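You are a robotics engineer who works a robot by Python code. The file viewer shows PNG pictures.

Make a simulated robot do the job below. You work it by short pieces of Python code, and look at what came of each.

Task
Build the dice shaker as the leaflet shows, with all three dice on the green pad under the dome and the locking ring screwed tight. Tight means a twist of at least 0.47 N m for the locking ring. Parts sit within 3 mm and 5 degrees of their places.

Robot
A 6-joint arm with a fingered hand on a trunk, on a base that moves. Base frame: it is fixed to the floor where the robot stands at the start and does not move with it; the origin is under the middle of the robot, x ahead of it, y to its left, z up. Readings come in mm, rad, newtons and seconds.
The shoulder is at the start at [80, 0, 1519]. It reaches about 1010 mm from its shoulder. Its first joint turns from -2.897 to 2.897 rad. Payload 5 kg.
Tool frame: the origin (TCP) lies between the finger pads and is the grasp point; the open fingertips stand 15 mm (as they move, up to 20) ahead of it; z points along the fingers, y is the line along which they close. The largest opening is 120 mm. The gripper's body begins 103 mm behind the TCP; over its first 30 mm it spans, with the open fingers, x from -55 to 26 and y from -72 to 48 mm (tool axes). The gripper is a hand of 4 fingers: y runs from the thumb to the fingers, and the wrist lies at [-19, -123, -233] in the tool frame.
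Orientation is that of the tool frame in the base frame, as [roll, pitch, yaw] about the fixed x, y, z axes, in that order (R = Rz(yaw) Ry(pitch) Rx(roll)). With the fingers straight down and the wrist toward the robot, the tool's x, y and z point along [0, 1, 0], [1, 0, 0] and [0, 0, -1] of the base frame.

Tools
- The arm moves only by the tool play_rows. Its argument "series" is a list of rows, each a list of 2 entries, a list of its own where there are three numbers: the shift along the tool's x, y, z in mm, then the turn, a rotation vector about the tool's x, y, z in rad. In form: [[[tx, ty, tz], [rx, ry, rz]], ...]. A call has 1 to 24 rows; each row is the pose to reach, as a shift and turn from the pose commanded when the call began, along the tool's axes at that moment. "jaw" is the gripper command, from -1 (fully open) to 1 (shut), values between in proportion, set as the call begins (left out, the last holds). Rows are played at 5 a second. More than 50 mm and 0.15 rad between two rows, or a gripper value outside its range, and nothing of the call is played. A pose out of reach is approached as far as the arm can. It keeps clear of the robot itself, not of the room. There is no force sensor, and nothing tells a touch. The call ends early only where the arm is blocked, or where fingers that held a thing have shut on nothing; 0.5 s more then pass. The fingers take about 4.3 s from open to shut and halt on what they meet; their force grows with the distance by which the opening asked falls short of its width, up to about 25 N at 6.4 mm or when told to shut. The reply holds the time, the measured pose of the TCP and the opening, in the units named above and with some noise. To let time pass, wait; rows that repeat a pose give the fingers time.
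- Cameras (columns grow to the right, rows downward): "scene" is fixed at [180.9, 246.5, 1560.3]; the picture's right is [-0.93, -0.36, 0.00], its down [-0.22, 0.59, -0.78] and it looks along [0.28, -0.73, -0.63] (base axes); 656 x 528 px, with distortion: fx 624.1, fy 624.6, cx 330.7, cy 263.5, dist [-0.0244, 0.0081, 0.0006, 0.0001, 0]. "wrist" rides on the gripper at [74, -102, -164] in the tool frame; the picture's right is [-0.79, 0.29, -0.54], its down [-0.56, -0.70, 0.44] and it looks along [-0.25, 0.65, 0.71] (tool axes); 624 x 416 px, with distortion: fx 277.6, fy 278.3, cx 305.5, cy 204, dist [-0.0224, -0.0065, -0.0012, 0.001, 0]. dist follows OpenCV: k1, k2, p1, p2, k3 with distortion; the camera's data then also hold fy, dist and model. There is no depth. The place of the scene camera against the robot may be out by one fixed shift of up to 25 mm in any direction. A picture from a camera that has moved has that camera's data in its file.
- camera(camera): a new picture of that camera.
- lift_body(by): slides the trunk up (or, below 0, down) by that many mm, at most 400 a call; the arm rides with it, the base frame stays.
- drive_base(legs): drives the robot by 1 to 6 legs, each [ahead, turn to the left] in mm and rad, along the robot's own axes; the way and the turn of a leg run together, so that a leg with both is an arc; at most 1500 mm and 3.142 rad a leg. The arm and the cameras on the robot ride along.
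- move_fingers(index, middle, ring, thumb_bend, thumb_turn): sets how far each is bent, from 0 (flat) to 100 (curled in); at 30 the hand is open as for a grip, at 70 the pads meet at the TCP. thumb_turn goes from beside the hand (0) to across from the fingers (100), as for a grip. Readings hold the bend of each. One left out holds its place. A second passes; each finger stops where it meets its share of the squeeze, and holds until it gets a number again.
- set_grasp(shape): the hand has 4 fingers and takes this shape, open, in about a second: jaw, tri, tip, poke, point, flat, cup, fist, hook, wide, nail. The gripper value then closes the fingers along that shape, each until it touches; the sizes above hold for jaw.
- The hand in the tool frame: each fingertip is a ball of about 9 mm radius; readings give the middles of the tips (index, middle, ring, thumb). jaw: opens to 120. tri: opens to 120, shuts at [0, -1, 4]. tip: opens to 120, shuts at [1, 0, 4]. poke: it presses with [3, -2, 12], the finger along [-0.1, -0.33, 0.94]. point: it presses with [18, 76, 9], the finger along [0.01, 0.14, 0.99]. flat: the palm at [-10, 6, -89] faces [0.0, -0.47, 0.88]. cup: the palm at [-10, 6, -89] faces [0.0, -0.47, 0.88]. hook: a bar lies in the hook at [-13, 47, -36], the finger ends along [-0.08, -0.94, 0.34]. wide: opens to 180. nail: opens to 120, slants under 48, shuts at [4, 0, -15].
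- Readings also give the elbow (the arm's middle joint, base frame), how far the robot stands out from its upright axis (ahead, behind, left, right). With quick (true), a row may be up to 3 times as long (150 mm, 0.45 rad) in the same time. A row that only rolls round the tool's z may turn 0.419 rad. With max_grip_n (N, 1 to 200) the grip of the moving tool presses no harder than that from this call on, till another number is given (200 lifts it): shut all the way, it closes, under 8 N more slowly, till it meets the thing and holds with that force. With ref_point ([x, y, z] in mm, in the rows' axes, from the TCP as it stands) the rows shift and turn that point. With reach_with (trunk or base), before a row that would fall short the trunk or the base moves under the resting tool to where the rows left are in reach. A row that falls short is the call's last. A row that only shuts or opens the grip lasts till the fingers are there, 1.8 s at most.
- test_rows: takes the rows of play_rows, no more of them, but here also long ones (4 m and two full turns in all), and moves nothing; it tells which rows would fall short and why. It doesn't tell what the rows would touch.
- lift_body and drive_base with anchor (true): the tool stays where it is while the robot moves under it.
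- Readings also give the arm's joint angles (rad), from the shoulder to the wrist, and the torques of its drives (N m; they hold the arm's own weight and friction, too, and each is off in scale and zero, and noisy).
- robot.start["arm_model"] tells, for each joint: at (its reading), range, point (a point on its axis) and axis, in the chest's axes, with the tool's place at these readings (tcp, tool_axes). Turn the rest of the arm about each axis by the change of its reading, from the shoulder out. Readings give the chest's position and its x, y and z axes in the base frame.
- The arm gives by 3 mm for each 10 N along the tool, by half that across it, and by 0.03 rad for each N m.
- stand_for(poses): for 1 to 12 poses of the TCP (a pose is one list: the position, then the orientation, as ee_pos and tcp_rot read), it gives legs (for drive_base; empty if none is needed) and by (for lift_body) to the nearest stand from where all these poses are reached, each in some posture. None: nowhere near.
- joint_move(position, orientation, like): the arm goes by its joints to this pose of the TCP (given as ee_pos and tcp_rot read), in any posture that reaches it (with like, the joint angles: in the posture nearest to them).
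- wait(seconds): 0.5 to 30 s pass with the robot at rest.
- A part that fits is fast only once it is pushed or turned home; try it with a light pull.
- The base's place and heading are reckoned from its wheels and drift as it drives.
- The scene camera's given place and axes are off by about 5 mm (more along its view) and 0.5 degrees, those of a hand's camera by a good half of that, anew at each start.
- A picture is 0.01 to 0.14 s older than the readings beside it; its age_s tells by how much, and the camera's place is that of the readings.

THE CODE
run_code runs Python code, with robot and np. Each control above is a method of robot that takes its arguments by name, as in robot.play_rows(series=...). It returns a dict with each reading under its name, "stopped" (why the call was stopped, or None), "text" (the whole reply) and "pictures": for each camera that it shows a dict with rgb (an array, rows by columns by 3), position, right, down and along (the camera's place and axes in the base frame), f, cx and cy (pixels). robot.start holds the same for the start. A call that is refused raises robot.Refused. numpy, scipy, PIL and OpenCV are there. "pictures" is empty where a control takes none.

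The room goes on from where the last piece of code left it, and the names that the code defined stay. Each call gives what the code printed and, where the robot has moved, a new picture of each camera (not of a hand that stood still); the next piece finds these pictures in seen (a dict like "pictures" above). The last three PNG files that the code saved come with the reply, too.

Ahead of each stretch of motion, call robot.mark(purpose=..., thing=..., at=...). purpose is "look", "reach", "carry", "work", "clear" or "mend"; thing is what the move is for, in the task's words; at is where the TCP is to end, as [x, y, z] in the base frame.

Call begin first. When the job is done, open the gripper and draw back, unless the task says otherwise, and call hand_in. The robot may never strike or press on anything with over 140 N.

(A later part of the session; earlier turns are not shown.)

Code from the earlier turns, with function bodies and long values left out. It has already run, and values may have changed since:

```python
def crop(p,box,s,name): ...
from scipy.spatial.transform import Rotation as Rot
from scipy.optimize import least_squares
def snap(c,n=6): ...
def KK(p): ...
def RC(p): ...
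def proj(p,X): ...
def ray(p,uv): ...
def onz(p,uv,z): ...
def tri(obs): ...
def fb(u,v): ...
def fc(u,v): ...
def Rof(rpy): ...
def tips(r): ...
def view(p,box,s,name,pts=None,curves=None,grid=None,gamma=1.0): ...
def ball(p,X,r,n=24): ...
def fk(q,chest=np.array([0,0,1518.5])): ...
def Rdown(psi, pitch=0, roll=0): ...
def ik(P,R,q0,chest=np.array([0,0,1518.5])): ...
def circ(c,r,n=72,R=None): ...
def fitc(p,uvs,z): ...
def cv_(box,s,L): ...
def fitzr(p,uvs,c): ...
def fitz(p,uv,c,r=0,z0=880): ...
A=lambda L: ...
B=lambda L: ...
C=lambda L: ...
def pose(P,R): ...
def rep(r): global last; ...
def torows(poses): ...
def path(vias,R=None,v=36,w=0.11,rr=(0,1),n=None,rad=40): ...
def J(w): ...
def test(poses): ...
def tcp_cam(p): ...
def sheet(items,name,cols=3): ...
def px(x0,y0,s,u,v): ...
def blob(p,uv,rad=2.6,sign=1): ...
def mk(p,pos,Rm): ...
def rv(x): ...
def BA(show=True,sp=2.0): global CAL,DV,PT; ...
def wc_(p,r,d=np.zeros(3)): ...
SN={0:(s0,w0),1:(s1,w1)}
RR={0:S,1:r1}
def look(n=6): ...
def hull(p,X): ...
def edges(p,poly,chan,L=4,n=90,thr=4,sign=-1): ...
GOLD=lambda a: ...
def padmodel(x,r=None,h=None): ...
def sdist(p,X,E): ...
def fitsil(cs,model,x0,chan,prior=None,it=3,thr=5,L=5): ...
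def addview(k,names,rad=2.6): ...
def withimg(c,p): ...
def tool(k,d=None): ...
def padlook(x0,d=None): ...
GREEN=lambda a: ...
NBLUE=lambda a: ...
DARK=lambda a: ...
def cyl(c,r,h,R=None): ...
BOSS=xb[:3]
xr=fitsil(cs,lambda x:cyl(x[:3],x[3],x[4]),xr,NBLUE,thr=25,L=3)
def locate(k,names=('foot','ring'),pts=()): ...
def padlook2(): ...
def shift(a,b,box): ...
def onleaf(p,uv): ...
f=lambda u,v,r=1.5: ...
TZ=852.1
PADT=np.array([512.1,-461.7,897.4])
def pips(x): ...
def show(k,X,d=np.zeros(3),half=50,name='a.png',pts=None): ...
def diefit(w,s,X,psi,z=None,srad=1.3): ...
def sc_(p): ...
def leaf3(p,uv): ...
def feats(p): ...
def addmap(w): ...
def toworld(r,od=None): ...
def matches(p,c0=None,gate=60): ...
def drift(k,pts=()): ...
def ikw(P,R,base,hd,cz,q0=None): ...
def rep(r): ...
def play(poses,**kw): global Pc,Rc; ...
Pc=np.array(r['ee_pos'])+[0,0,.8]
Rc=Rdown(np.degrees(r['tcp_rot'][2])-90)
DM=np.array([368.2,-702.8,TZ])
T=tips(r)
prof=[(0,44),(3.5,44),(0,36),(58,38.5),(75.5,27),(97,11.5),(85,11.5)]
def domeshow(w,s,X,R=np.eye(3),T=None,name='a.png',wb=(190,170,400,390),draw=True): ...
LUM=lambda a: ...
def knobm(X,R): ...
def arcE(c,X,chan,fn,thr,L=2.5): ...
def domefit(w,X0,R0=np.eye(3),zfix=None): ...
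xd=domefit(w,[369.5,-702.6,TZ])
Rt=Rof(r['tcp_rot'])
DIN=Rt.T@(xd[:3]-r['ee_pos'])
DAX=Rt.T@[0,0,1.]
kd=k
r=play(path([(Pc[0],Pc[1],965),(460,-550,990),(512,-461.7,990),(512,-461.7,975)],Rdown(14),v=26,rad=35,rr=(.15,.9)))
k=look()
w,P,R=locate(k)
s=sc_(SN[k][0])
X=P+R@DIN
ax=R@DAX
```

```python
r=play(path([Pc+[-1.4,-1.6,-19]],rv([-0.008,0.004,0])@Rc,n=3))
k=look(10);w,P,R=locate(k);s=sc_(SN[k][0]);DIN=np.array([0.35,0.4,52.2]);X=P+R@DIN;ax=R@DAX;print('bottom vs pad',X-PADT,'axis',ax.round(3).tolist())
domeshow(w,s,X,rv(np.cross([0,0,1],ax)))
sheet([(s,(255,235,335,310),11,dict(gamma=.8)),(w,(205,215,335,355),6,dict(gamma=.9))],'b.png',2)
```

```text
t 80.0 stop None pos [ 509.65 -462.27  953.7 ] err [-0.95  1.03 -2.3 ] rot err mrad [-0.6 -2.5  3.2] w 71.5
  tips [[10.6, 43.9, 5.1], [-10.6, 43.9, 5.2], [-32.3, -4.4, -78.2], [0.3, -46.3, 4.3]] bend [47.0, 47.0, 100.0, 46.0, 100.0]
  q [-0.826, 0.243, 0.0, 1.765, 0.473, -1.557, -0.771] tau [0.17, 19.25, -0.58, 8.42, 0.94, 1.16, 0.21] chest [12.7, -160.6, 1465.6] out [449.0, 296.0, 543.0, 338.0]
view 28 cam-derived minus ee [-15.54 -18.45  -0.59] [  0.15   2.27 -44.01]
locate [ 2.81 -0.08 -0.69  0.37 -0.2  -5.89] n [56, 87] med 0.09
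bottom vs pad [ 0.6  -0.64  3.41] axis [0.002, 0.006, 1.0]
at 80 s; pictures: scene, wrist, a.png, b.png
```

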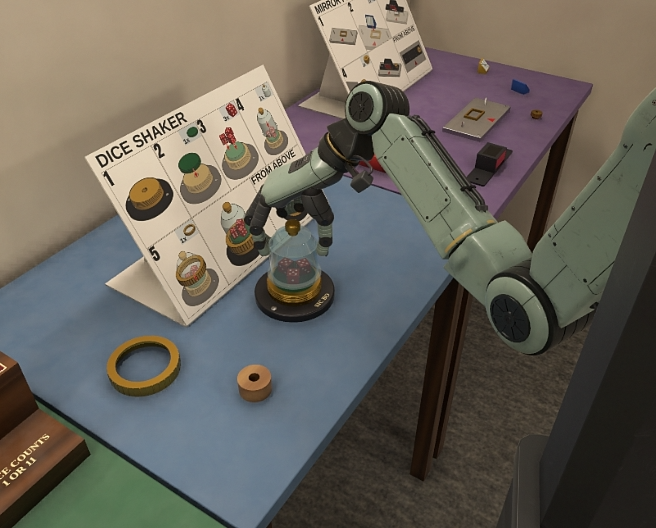

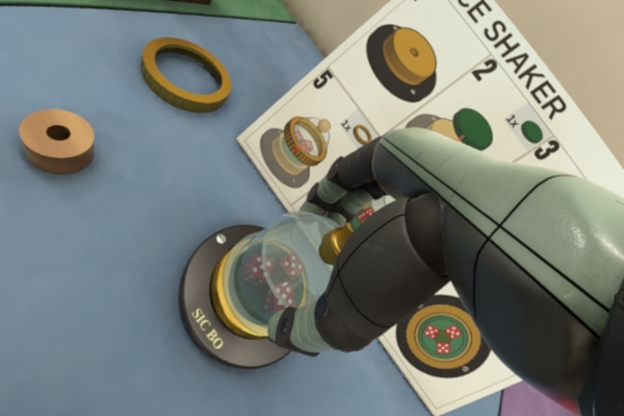

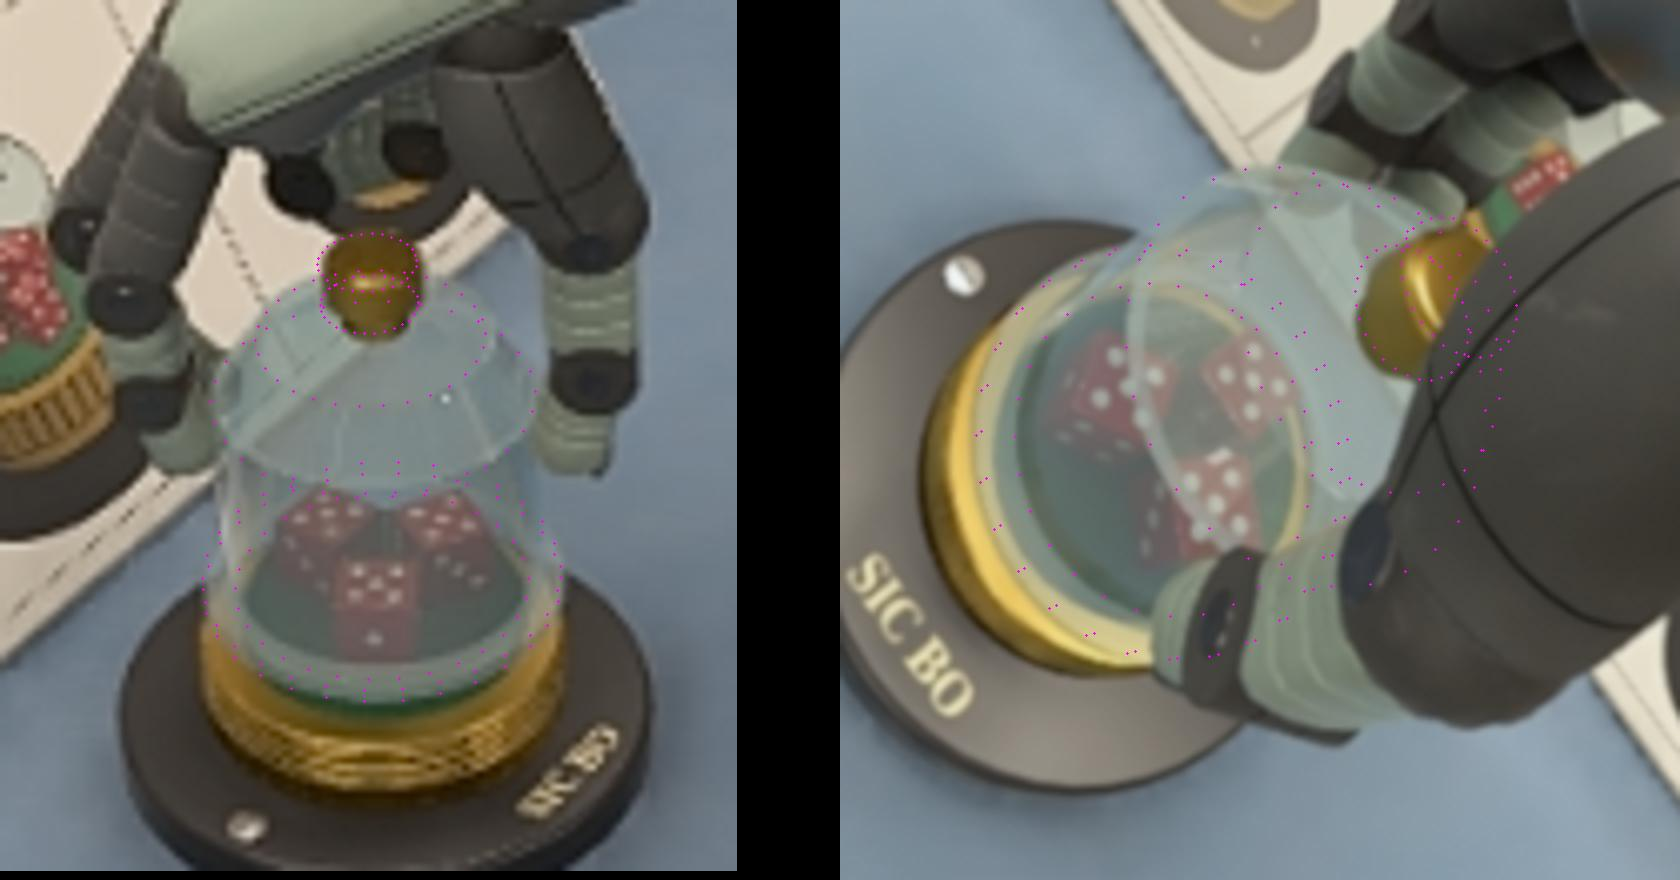

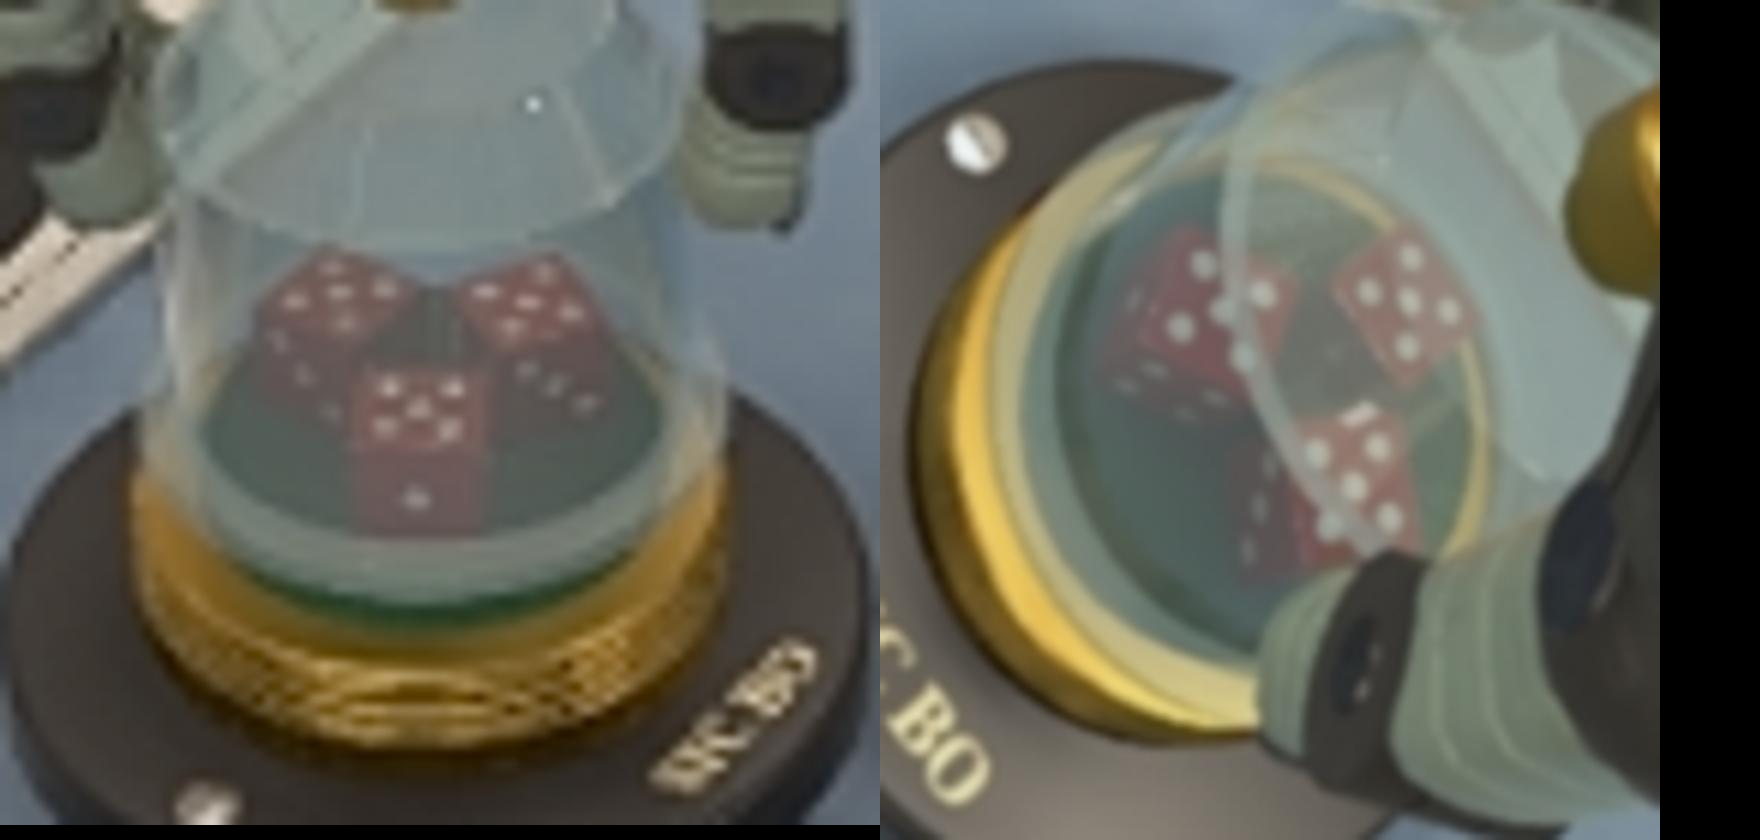

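```python
r=play([(Pc+[0.1,0.7,-1.5],Rc),(Pc+[0.1,0.7,-4.5],Rc),(Pc+[0.1,0.7,-7.5],Rc)])
if r['ee_pos'][2]-Pc[2]<-1.0 and r['joint torques'][3]>7.5:
    r=play(path([Pc+[0,0,-6.2]],n=2))
k=look(10);w,P,R=locate(k);s=sc_(SN[k][0]);X=P+R@DIN;ax=R@DAX;print('bottom vs boss',X-BOSS,'axis',ax.round(3).tolist())
domeshow(w,s,X,rv(np.cross([0,0,1],ax)))
```

```text
t 81.1 stop None pos [ 510.9  -461.11  946.3 ] err [ 0.2   1.49 -2.2 ] rot err mrad [-0.6 -2.5  3.2] w 71.5
  tips [[10.6, 43.9, 5.1], [-10.6, 43.9, 5.2], [-32.3, -4.4, -78.2], [0.3, -46.3, 4.3]] bend [47.0, 47.0, 100.0, 46.0, 100.0]
  q [-0.829, 0.236, 0.0, 1.752, 0.471, -1.538, -0.778] tau [0.25, 19.93, -0.66, 8.51, 0.94, 1.17, 0.21] chest [12.7, -160.5, 1465.6] out [448.0, 296.0, 543.0, 338.0]
t 81.8 stop None pos [ 510.92 -461.61  940.  ] err [ 0.22  0.99 -2.3 ] rot err mrad [-0.6 -2.5  3.2] w 71.5
  tips [[10.6, 43.9, 5.1], [-10.6, 43.9, 5.2], [-32.3, -4.4, -78.2], [0.3, -46.3, 4.3]] bend [47.0, 47.0, 100.0, 46.0, 100.0]
  q [-0.827, 0.23, 0.0, 1.742, 0.473, -1.524, -0.787] tau [0.26, 19.31, -0.56, 9.03, 0.92, 1.07, 0.21] chest [12.8, -160.4, 1465.6] out [448.0, 296.0, 542.0, 338.0]
view 29 cam-derived minus ee [-17.08 -15.91   1.28] [  0.67   0.55 -41.17]
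locate [ 1.36  0.37  0.08  0.08 -0.22 -5.5 ] n [54, 84] med 0.1
bottom vs boss [0.57 0.34 0.41] axis [0.002, 0.007, 1.0]
at 82 s; pictures: scene, wrist, a.png
```

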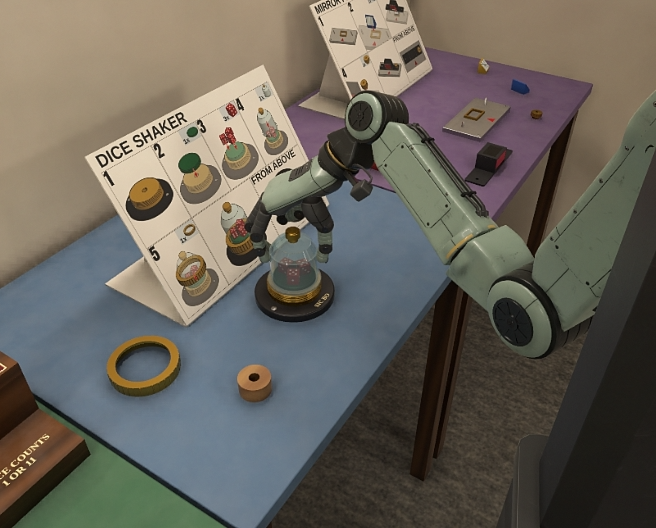

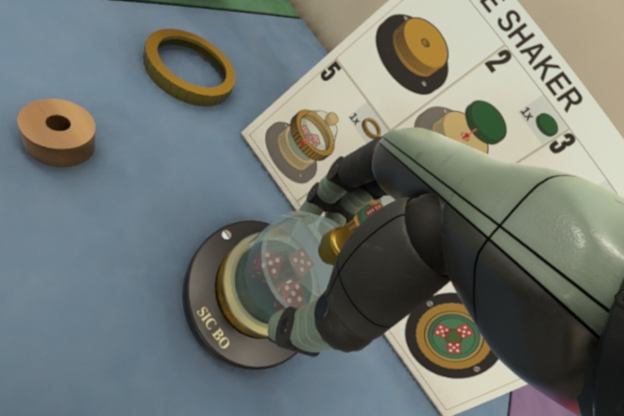

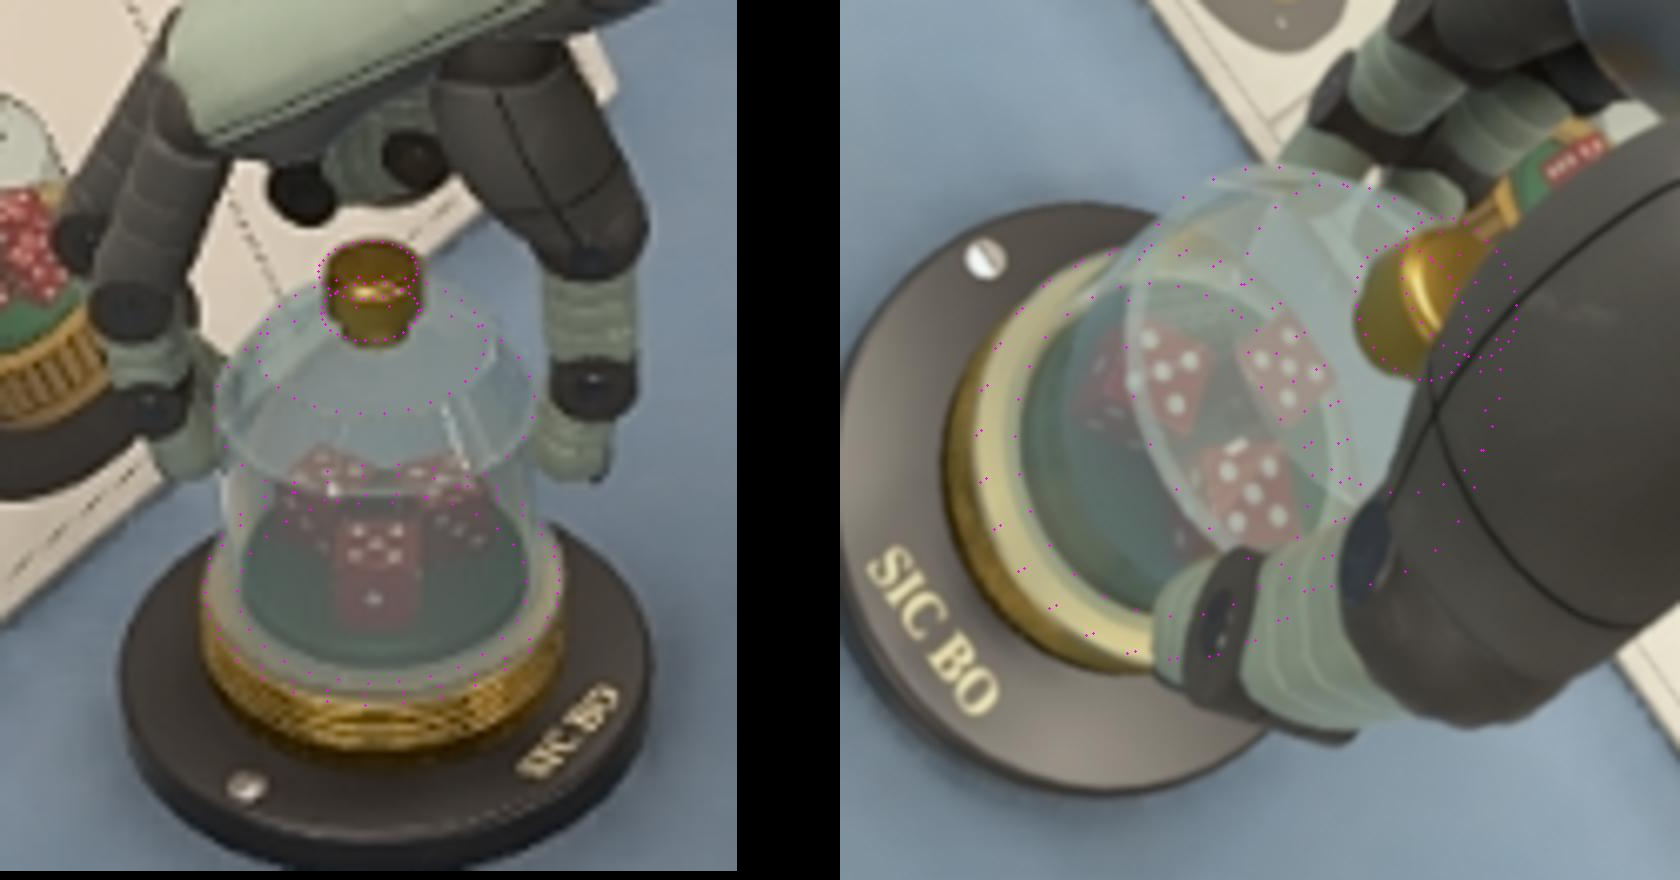

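```python
robot.mark(purpose='clear',thing='dome',at=[511,-462,1012])
r=play([(Pc+[0,0,-.4],Rc)]*4,jaw=J(120))
robot.mark(purpose='reach',thing='locking ring',at=[652.4,-221.2,870.5])
RG=np.array([653.4,-227.1,870.5]);Rr=Rdown(10);G=RG-Rr@[-6,0,0]
r=play(path([(Pc[0],Pc[1],1030),(560,-295,1005),(G[0],G[1],940),(G[0],G[1],903)],Rr,v=28,rad=24,rr=(.25,.9)))
r=rep(robot.set_grasp(shape='jaw'))
k=look();w=wc_(SN[k][1],r);s=sc_(SN[k][0]);T=tips(r)
def ringm(x):
    R=rv(np.r_[x[3:5],0]) if len(x)>=5 else np.eye(3)
    return cyl(x[:3],xr[3],xr[4],R)
x=fitsil([w],lambda x:ringm(np.r_[x,RG[2]]),RG[:2],NBLUE,thr=20)
print('ring in tool',Rof(r['tcp_rot']).T@(np.r_[x,RG[2]]-r['ee_pos']))
kn=fitsil([s],lambda x:knobm(np.r_[x,BOSS[2]],np.eye(3)),BOSS[:2],GOLD,thr=10,L=3)
sheet([(s,(245,215,345,330),8,dict(gamma=.8)),(s,(245,215,345,330),8,dict(gamma=.8,curves=[proj(s,circ(BOSS+[0,0,z],r_,30)) for z,r_ in prof]))],'a.png',2);kdome=k
```

```text
t 84.2 stop None pos [ 509.02 -461.49  940.6 ] err [-1.68  1.11 -1.3 ] rot err mrad [-0.6 -2.5  3.2] w 114.5
  tips [[11.6, 66.0, 5.0], [-10.7, 69.0, 5.5], [-33.5, -8.0, -65.0], [-0.1, -68.9, 2.2]] bend [31.0, 30.0, 95.0, 33.0, 100.0]
  q [-0.826, 0.229, 0.0, 1.742, 0.473, -1.524, -0.789] tau [0.03, 19.59, -0.55, 8.6, 0.85, 1.06, 0.24] chest [12.6, -160.4, 1465.6] out [448.0, 296.0, 550.0, 338.0]
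t 88.3 stop None pos [ 650.42 -218.44  900.  ] err [-1.94  2.75 -3.  ] rot err mrad [ 1.5  2.9 10. ] w 113.0
  tips [[11.6, 66.0, 5.0], [-10.7, 69.0, 5.5], [-33.5, -8.0, -65.0], [-0.1, -68.9, 2.2]] bend [31.0, 30.0, 95.0, 34.0, 97.0]
  q [-1.414, 0.333, 0.0, 1.471, 0.143, -1.175, -0.234] tau [-0.17, 22.39, -0.71, 9.58, 0.13, 1.52, 0.23] chest [12.8, -160.4, 1465.6] out [296.0, 296.0, 718.0, 338.0]
t 89.5 stop None pos [ 650.42 -218.54  900.4 ] err [-1.94  2.65 -2.6 ] rot err mrad [-0.1  0.6 11. ] w 114.3
  tips [[7.9, 68.5, 3.6], [-13.9, 68.8, 5.3], [-34.8, 62.1, 2.2], [-0.1, -68.9, 2.2]] bend [30.0, 30.0, 35.0, 34.0, 97.0]
  q [-1.414, 0.333, 0.0, 1.473, 0.143, -1.175, -0.234] tau [-0.1, 22.83, -0.8, 9.64, 0.23, 1.51, 0.2] chest [12.7, -160.3, 1465.6] out [296.0, 296.0, 718.0, 338.0]
view 30 cam-derived minus ee [ -4.69 -23.59   1.5 ] [ -2.78  -3.95 -44.71]
fit [656.525, -228.701] n [31] med 0.51
ring in tool [-11.11   4.14  29.9 ]
Traceback (most recent call last):
  File "code43", line 14, in <module>
    kn=fitsil([s],lambda x:knobm(np.r_[x,BOSS[2]],np.eye(3)),BOSS[:2],GOLD,thr=10,L=3)
  File "code15", line 31, in fitsil
    s=least_squares(f,x,loss='cauchy',f_scale=1. if j==0 else .3,x_scale='jac');x=s.x
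  File "code15", line 30, in <lambda>
    f=lambda x:np.concatenate([sdist(c,model(x),E) for c,E in zip(cs,Es)]+([prior(x)] if prior else []))
                               ~~~~~^^^^^^^^^^^^^^
  File "code15", line 25, in sdist
    _,eq=hull(p,X);return (E@eq[:,:2].T+eq[:,2]).max(1)
                           ~^~~~~~~~~~~
ValueError: matmul: Input operand 1 has a mismatch in its core dimension 0, with gufunc signature (n?,k),(k,m?)->(n?,m?) (size 2 is different from 0)
at 90 s; pictures: scene, wrist
```

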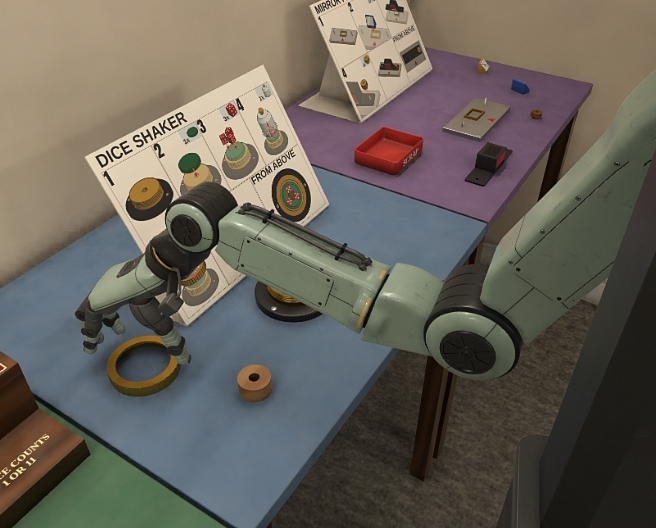

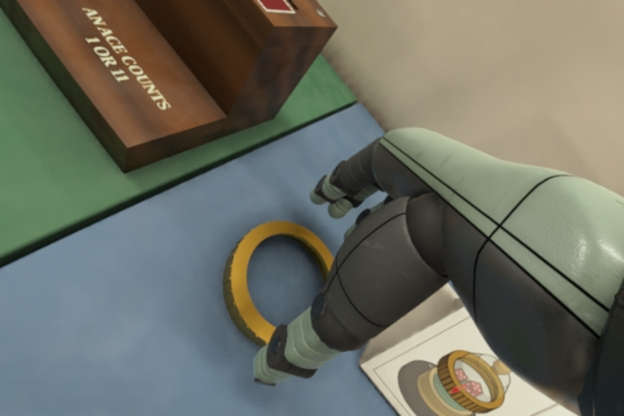

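```python
raw=np.array(RR[29]['raw'][0]);wv=toworld(RR[29])['ee_pos']+[1.5,0,0];th=0.0375
OD=np.r_[(wv-rv([0,0,th])@raw)[:2],th];print(OD)
r=RR[30]=toworld(RR[30]);print(r['ee_pos'],r['ee_pos']-Pc);w=wc_(SN[30][1],r);T=tips(r)
x=fitsil([w],lambda x:ringm(np.r_[x,RG[2]]),RG[:2],NBLUE,thr=15,L=7)
print('ring in tool',Rof(r['tcp_rot']).T@(np.r_[x,RG[2]]-r['ee_pos']))
xi=fitsil([w],lambda x:circ(np.r_[x[:2],RG[2]],x[2],120),np.r_[x,39.5],lambda a:-a[...,0],thr=15,L=5)
RI=xi[2]
def ringshow(w,s,x,T,name='a.png'):
    R=rv(np.r_[x[3:5],0]) if len(x)>=5 else np.eye(3);cs=[circ(x[:3],xr[3],40,R),circ(x[:3],RI,40,R),circ(x[:3]-R@[0,0,xr[4]],xr[3],40,R)]
    c=proj(s,x[:3]+[0,0,35])[0].astype(int)
    sheet([(cc,bx,sc,dict(gamma=.75,pts=proj(cc,T),curves=[proj(cc,q) for q in cs])) for cc,bx,sc in [(s,(c[0]-65,c[1]-70,c[0]+65,c[1]+70),6.2),(w,(190,170,400,390),4)]],name,2)
ringshow(w,s,RG,T)
```

```text
[-0.87  0.67  0.04]
[ 653.34 -219.36  900.4 ] [ 0.98  1.83 -2.6 ]
fit [653.348, -225.891] n [53] med 0.13
ring in tool [-6.43 -1.14 29.9 ]
fit [653.408, -226.054, 39.686] n [59] med 0.05
at 90 s; pictures: a.png
```

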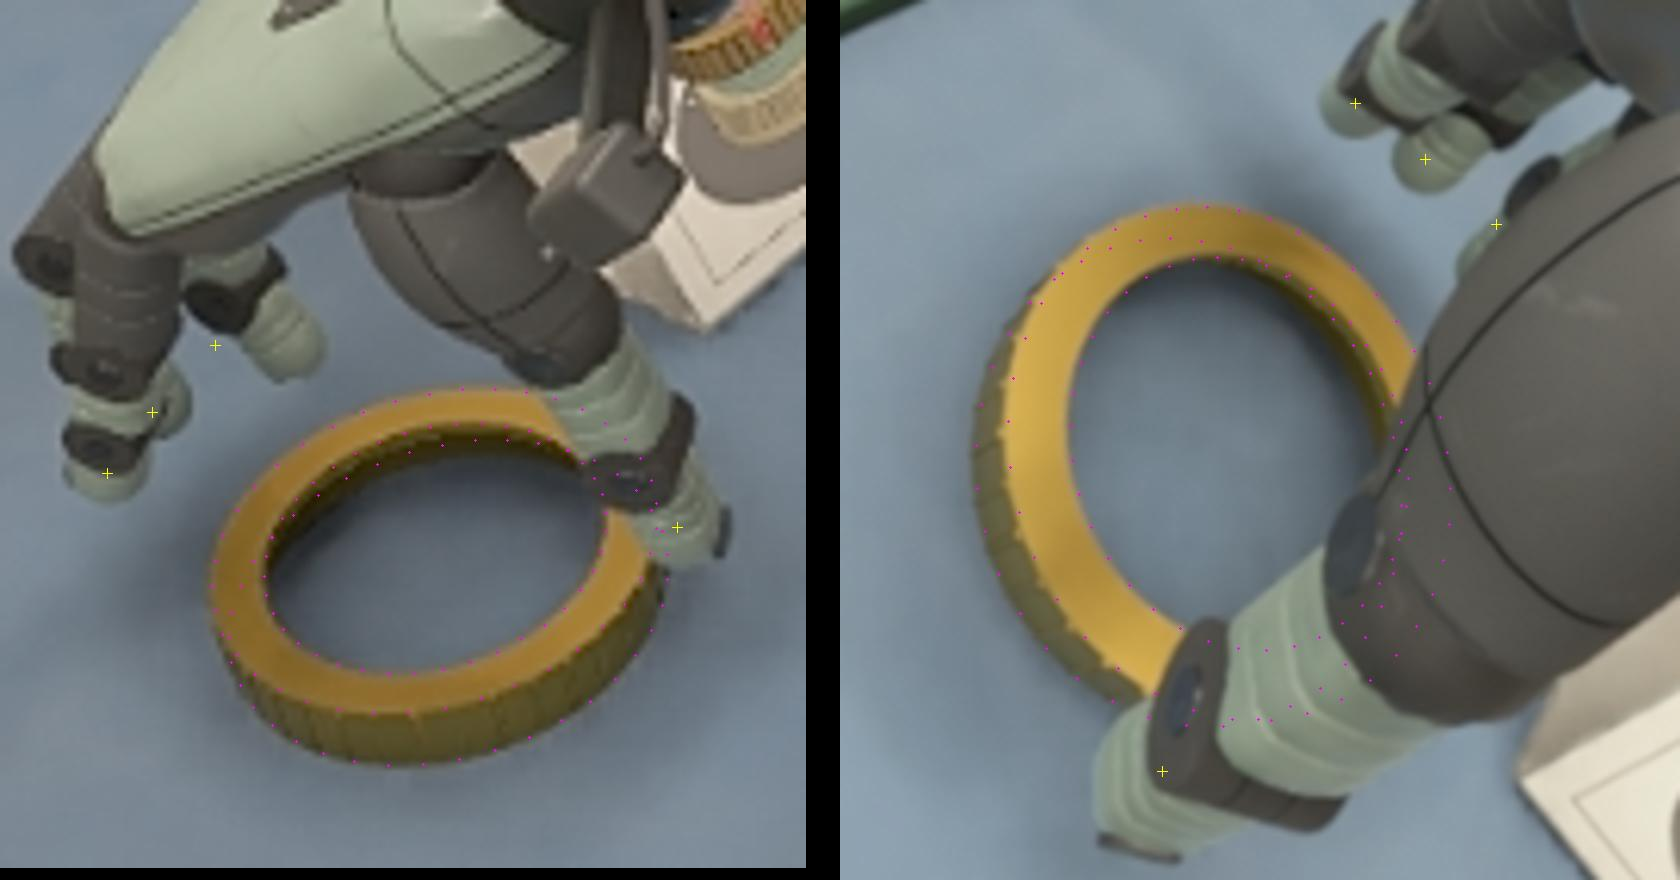

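```python
r=play(path([Pc+Rc@[-.4,-.6,30.2]],n=4),jaw=-1)
if r['fingertips'][2][1]>58:
    r=play([(Pc,Rc)],jaw=J(70),max_grip_n=20)
k=look();w=wc_(SN[k][1],r);s=sc_(SN[k][0]);T=tips(r)
def ringfit(cs,x0,L=5,outer=True,chan=NBLUE,thr=15):
    x=np.array(x0,float)
    inner=lambda x:circ(x[:3],RI,120,rv(np.r_[x[3:5],0]) if len(x)>=5 else None)
    for j in range(3):
        l=L if j==0 else 2.2
        Es=[(c,ringm,edges(c,hull(c,ringm(x))[0],chan,L=l,thr=thr)) for c in cs]+[(c,inner,edges(c,hull(c,inner(x))[0],lambda a:a[...,2]-a[...,0],L=l,thr=thr*1.5)) for c in cs]
        o=least_squares(lambda x:np.concatenate([sdist(c,m(x),E) for c,m,E in Es if len(E)]),x,loss='cauchy',f_scale=1 if j==0 else .3,x_scale='jac');x=o.x
    print('ring',x[:3],'tilt deg',np.degrees(x[3:]),[len(e[2]) for e in Es],np.median(np.abs(o.fun)).round(2));return x
x=ringfit([s,w],np.r_[RG,0,0]);print('in tool',Rof(r['tcp_rot']).T@(x[:3]-r['ee_pos']));ringshow(w,s,x,T)
```

```text
t 90.8 stop None pos [ 652.88 -220.48  870.9 ] err [ 1.04  1.21 -1.9 ] rot err mrad [-0.1  0.6  5.2] w 114.4
  tips [[7.9, 68.5, 3.6], [-13.9, 68.8, 5.3], [-36.3, 68.9, 0.6], [0.1, -70.2, 1.8]] bend [30.0, 30.0, 30.0, 34.0, 97.0]
  q [-1.412, 0.325, 0.0, 1.396, 0.15, -1.091, -0.25] tau [-0.14, 21.82, -0.85, 9.6, 0.2, 1.4, 0.26] chest [12.7, -160.3, 1465.6] out [296.0, 296.0, 717.0, 338.0]
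t 92.1 stop None pos [ 652.88 -220.48  870.6 ] err [ 1.04  1.21 -2.2 ] rot err mrad [-0.1  0.6  5.2] w 96.0
  tips [[7.7, 59.3, 4.7], [-14.6, 61.7, 4.6], [-35.6, 55.8, 0.4], [1.0, -53.7, 4.3]] bend [36.0, 35.0, 39.0, 41.0, 98.0]
  q [-1.412, 0.325, 0.0, 1.396, 0.15, -1.089, -0.25] tau [0.13, 23.38, -0.68, 9.53, 0.18, 1.36, 0.26] chest [12.9, -160.3, 1465.6] out [296.0, 296.0, 715.0, 338.0]
view 31 cam-derived minus ee [ -7.24 -22.5    0.78] [ -0.51  -3.09 -38.17]
ring [ 657.29 -226.36  870.46] tilt deg [ 0.03 -0.1 ] [62, 45, 55, 39] 0.17
in tool [-6.57  3.29  0.14]
at 92 s; pictures: scene, wrist, a.png
```

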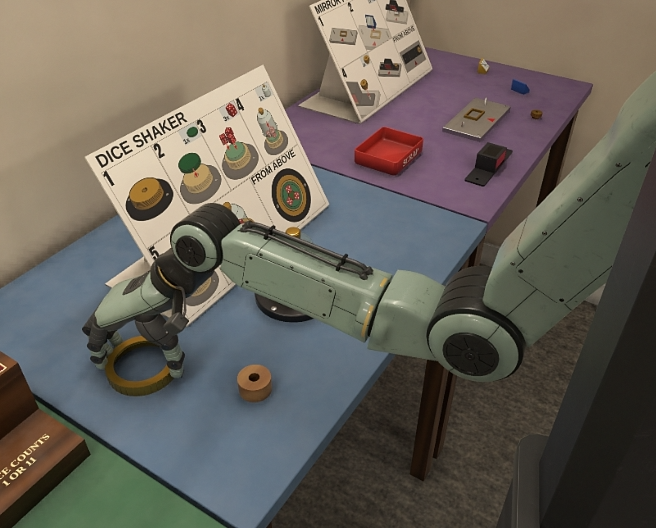

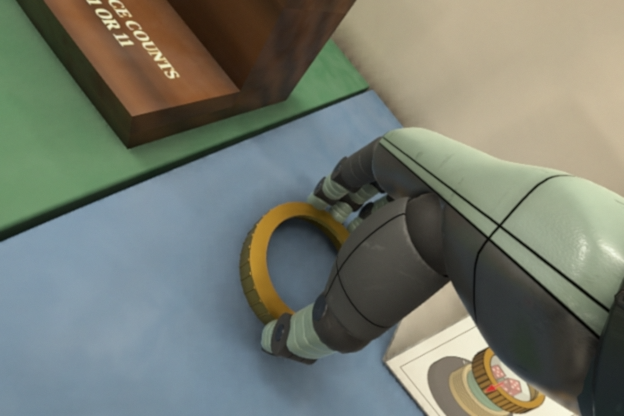

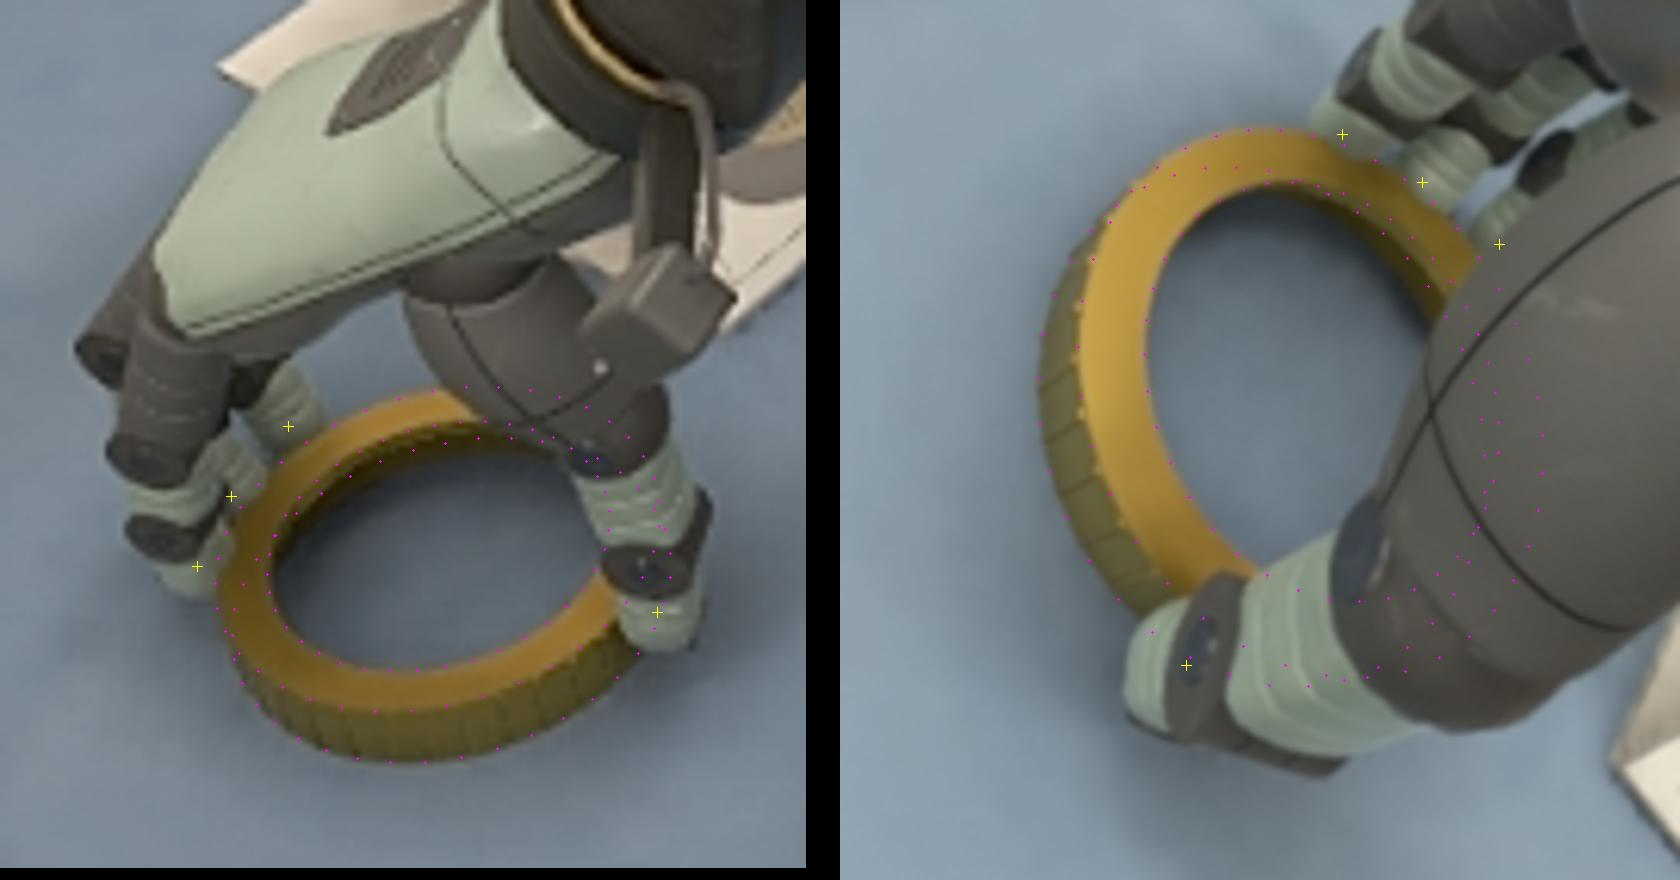

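```python
RIN=np.array([-6.6,3.3,0.15])
bw=rv([0,0,OD[2]])@[12.7,-160.4,0]+[OD[0],OD[1],0];hd=-1.489+OD[2]
Rg=Rdown(38);G=BOSS-Rg@RIN-[1,1,0]
pp=path([(Pc[0],Pc[1],915),(565,-300,1016),(G[0],G[1],1022),(G[0],G[1],982)],Rg,v=26,rad=20,rr=(.15,.9))
qs=np.array([np.r_[ikw(P,R,bw,hd,1465.6)] for P,R in pp]);print(len(pp),qs.min(0),qs.max(0))
robot.mark(purpose='carry',thing='locking ring',at=[float(G[0]),float(G[1]),900])
if qs[:,7].max()<.01 and qs[:,5].min()>-1.98:
    r=play(pp)
    k=look(10);w,P,R=locate(k,('foot',));s=sc_(SN[k][0]);T=P+np.array(r['fingertips'])@R.T
    x=ringfit([s,w],np.r_[P+R@RIN,0,0]);print('in tool',R.T@(x[:3]-P),'vs boss',x[:3]-BOSS);ringshow(w,s,x,T)
```

```text
19 [-1.4   0.28  0.    1.42  0.14 -1.87 -1.11  0.  ] [-0.78  0.39  0.    1.9   0.66 -1.11 -0.23  0.  ]
t 96.3 stop None pos [ 503.27 -457.55  979.3 ] err [-1.01  1.88 -2.7 ] rot err mrad [ 0.4 -0.5 -3.5] w 98.0
  tips [[7.7, 59.3, 4.7], [-13.0, 61.0, 4.9], [-36.9, 53.9, 0.8], [-0.5, -54.2, 3.4]] bend [37.0, 35.0, 40.0, 40.0, 99.0]
  q [-0.787, 0.356, 0.0, 1.674, 0.644, -1.798, -1.107] tau [-0.53, 22.4, -0.56, 8.79, 1.17, 0.83, 0.22] chest [13.0, -161.3, 1464.6] out [497.0, 296.0, 542.0, 338.0]
view 32 cam-derived minus ee [-17.55 -17.81   0.87] [ -1.66  -1.19 -35.44]
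locate [ 1.31 -0.5  -0.62 -0.25 -0.05  0.03] n [52] med 0.16
ring [ 510.25 -462.01  978.36] tilt deg [1.82 1.71] [75, 33, 70, 36] 0.18
in tool [-6.6   2.05  0.32] vs boss [-1.7  -0.41 90.89]
at 96 s; pictures: scene, wrist, a.png
```

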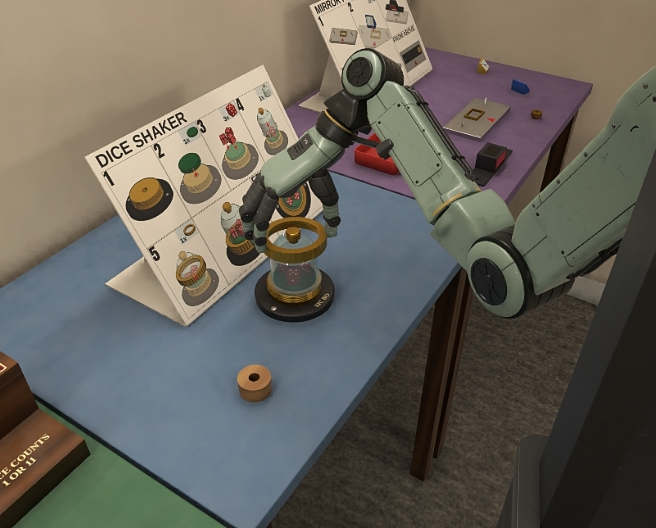

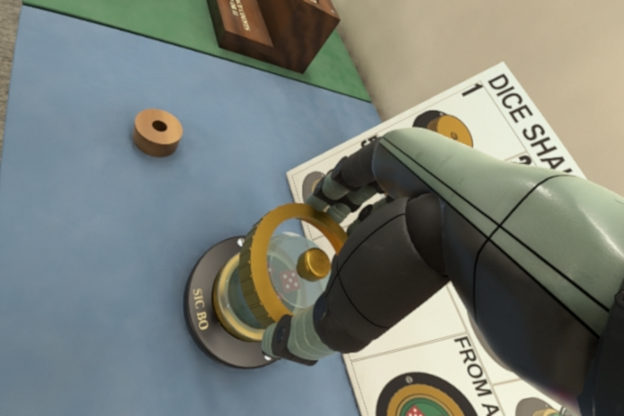

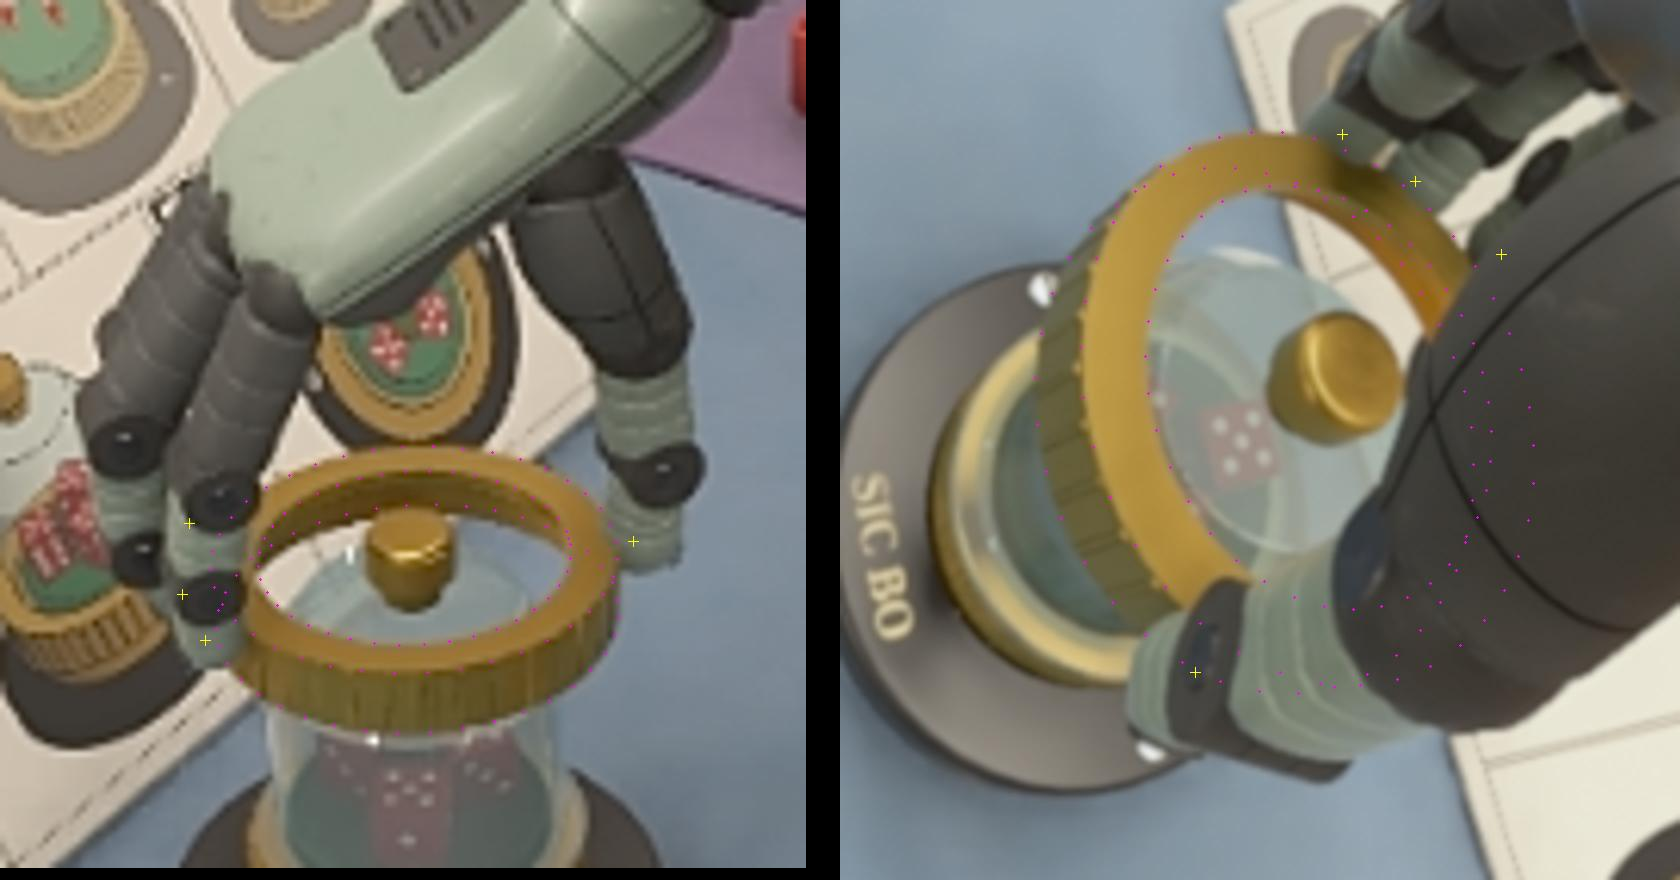

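```python
SAT=lambda a:100*(a[...,0]+a[...,1]-2*a[...,2])/(a.sum(2)+30)
def ringfit(cs,x0,L=4):
    x=np.array(x0,float)
    inner=lambda x:circ(x[:3],RI,120,rv(np.r_[x[3:5],0]) if len(x)>=5 else None)
    def near(c,E):
        if not len(E):return E
        v=(c['position']-x[:3])[:2];v/=np.linalg.norm(v)
        return E[[((onz(c,q,x[2])-x[:3])[:2]@v)>0 for q in E]]
    for j in range(3):
        l=L if j==0 else 2.
        Es=[(c,ringm,edges(c,hull(c,ringm(x))[0],SAT,L=l,thr=8,n=140)) for c in cs]+[(c,inner,near(c,edges(c,hull(c,inner(x))[0],lambda a:-SAT(a),L=l,thr=8,n=140))) for c in cs]
        o=least_squares(lambda x:np.concatenate([sdist(c,m(x),E) for c,m,E in Es if len(E)]),x,loss='cauchy',f_scale=1 if j==0 else .3,x_scale='jac');x=o.x
    print('ring vs boss',x[:3]-BOSS,'tilt deg',np.degrees(x[3:]),[len(e[2]) for e in Es],np.median(np.abs(o.fun)).round(2));return x
x=ringfit([s,w],x);ringfit([w],x);ringfit([s],x)
w31=wc_(SN[31][1],RR[31]);ringfit([w31],[657.3,-226.4,870.5,0,0]);ringfit([w31,sc_(SN[31][0])],[657.3,-226.4,870.5,0,0])
kn=fitsil([s,w],lambda x:knobm(x,np.eye(3)),BOSS,SAT,thr=8,L=3);print('dome vs boss',kn-BOSS)
```

```text
ring vs boss [-1.69 -0.51 90.69] tilt deg [1.79 1.98] [119, 64, 71, 53] 0.21
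ring vs boss [-1.53 -0.37 90.13] tilt deg [1.77 2.32] [63, 53] 0.21
ring vs boss [ 1.6  -6.5  85.82] tilt deg [1.26 1.75] [120, 71] 0.13
ring vs boss [146.15 234.73 -18.5 ] tilt deg [ 1.23 -0.68] [71, 53] 0.14
ring vs boss [145.51 234.56 -17.53] tilt deg [-0.24 -0.25] [74, 97, 54, 62] 0.16
fit [511.866, -461.594, 885.787] n [76, 88] med 0.57
dome vs boss [-0.08  0.   -1.69]
at 96 s; pictures: none, as the robot has not moved
```

```python
RIN=np.array([-6.6,2.05,0.4])
def ringmove(d,rot=(0,0,0)):
    c=Pc+Rc@RIN;Rn=rv(np.radians(rot))@Rc;return c+np.array(d)-Rn@RIN,Rn
def ringlook(names=('foot',)):
    global w,s,P,R,k
    k=look(10);w,P,R=locate(k,names);s=sc_(SN[k][0]);T=P+np.array(last['fingertips'])@R.T
    x=ringfit([s,w],np.r_[P+R@RIN,0,0]);print('in tool',R.T@(x[:3]-P));ringshow(w,s,x,T);return x
Pn,Rn=ringmove([1.6,.45,-24],(-1.7,-1.8,0))
r=play(path([Pn],Rn,n=3));x=ringlook()
```

```text
t 97.4 stop None pos [ 506.67 -457.62  956.2 ] err [ 0.8   1.35 -1.5 ] rot err mrad [-2.7 -3.5 -3.3] w 98.1
  tips [[7.7, 59.3, 4.7], [-13.0, 61.0, 4.9], [-36.9, 53.9, 0.8], [-0.5, -54.2, 3.4]] bend [37.0, 35.0, 40.0, 40.0, 99.0]
  q [-0.792, 0.318, 0.0, 1.66, 0.627, -1.717, -1.162] tau [0.0, 22.43, -0.41, 8.34, 1.28, 0.81, 0.19] chest [13.0, -161.1, 1464.6] out [488.0, 296.0, 543.0, 338.0]
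view 33 cam-derived minus ee [-18.3  -16.79   0.86] [ -0.97   0.17 -35.34]
locate [ 0.38  0.07 -0.9  -0.35  0.29 -0.02] n [55] med 0.14
ring vs boss [ 0.74  0.17 67.52] tilt deg [0.3 0.6] [118, 58, 71, 55] 0.2
in tool [-6.5   2.07  0.62]
at 97 s; pictures: scene, wrist, a.png
```

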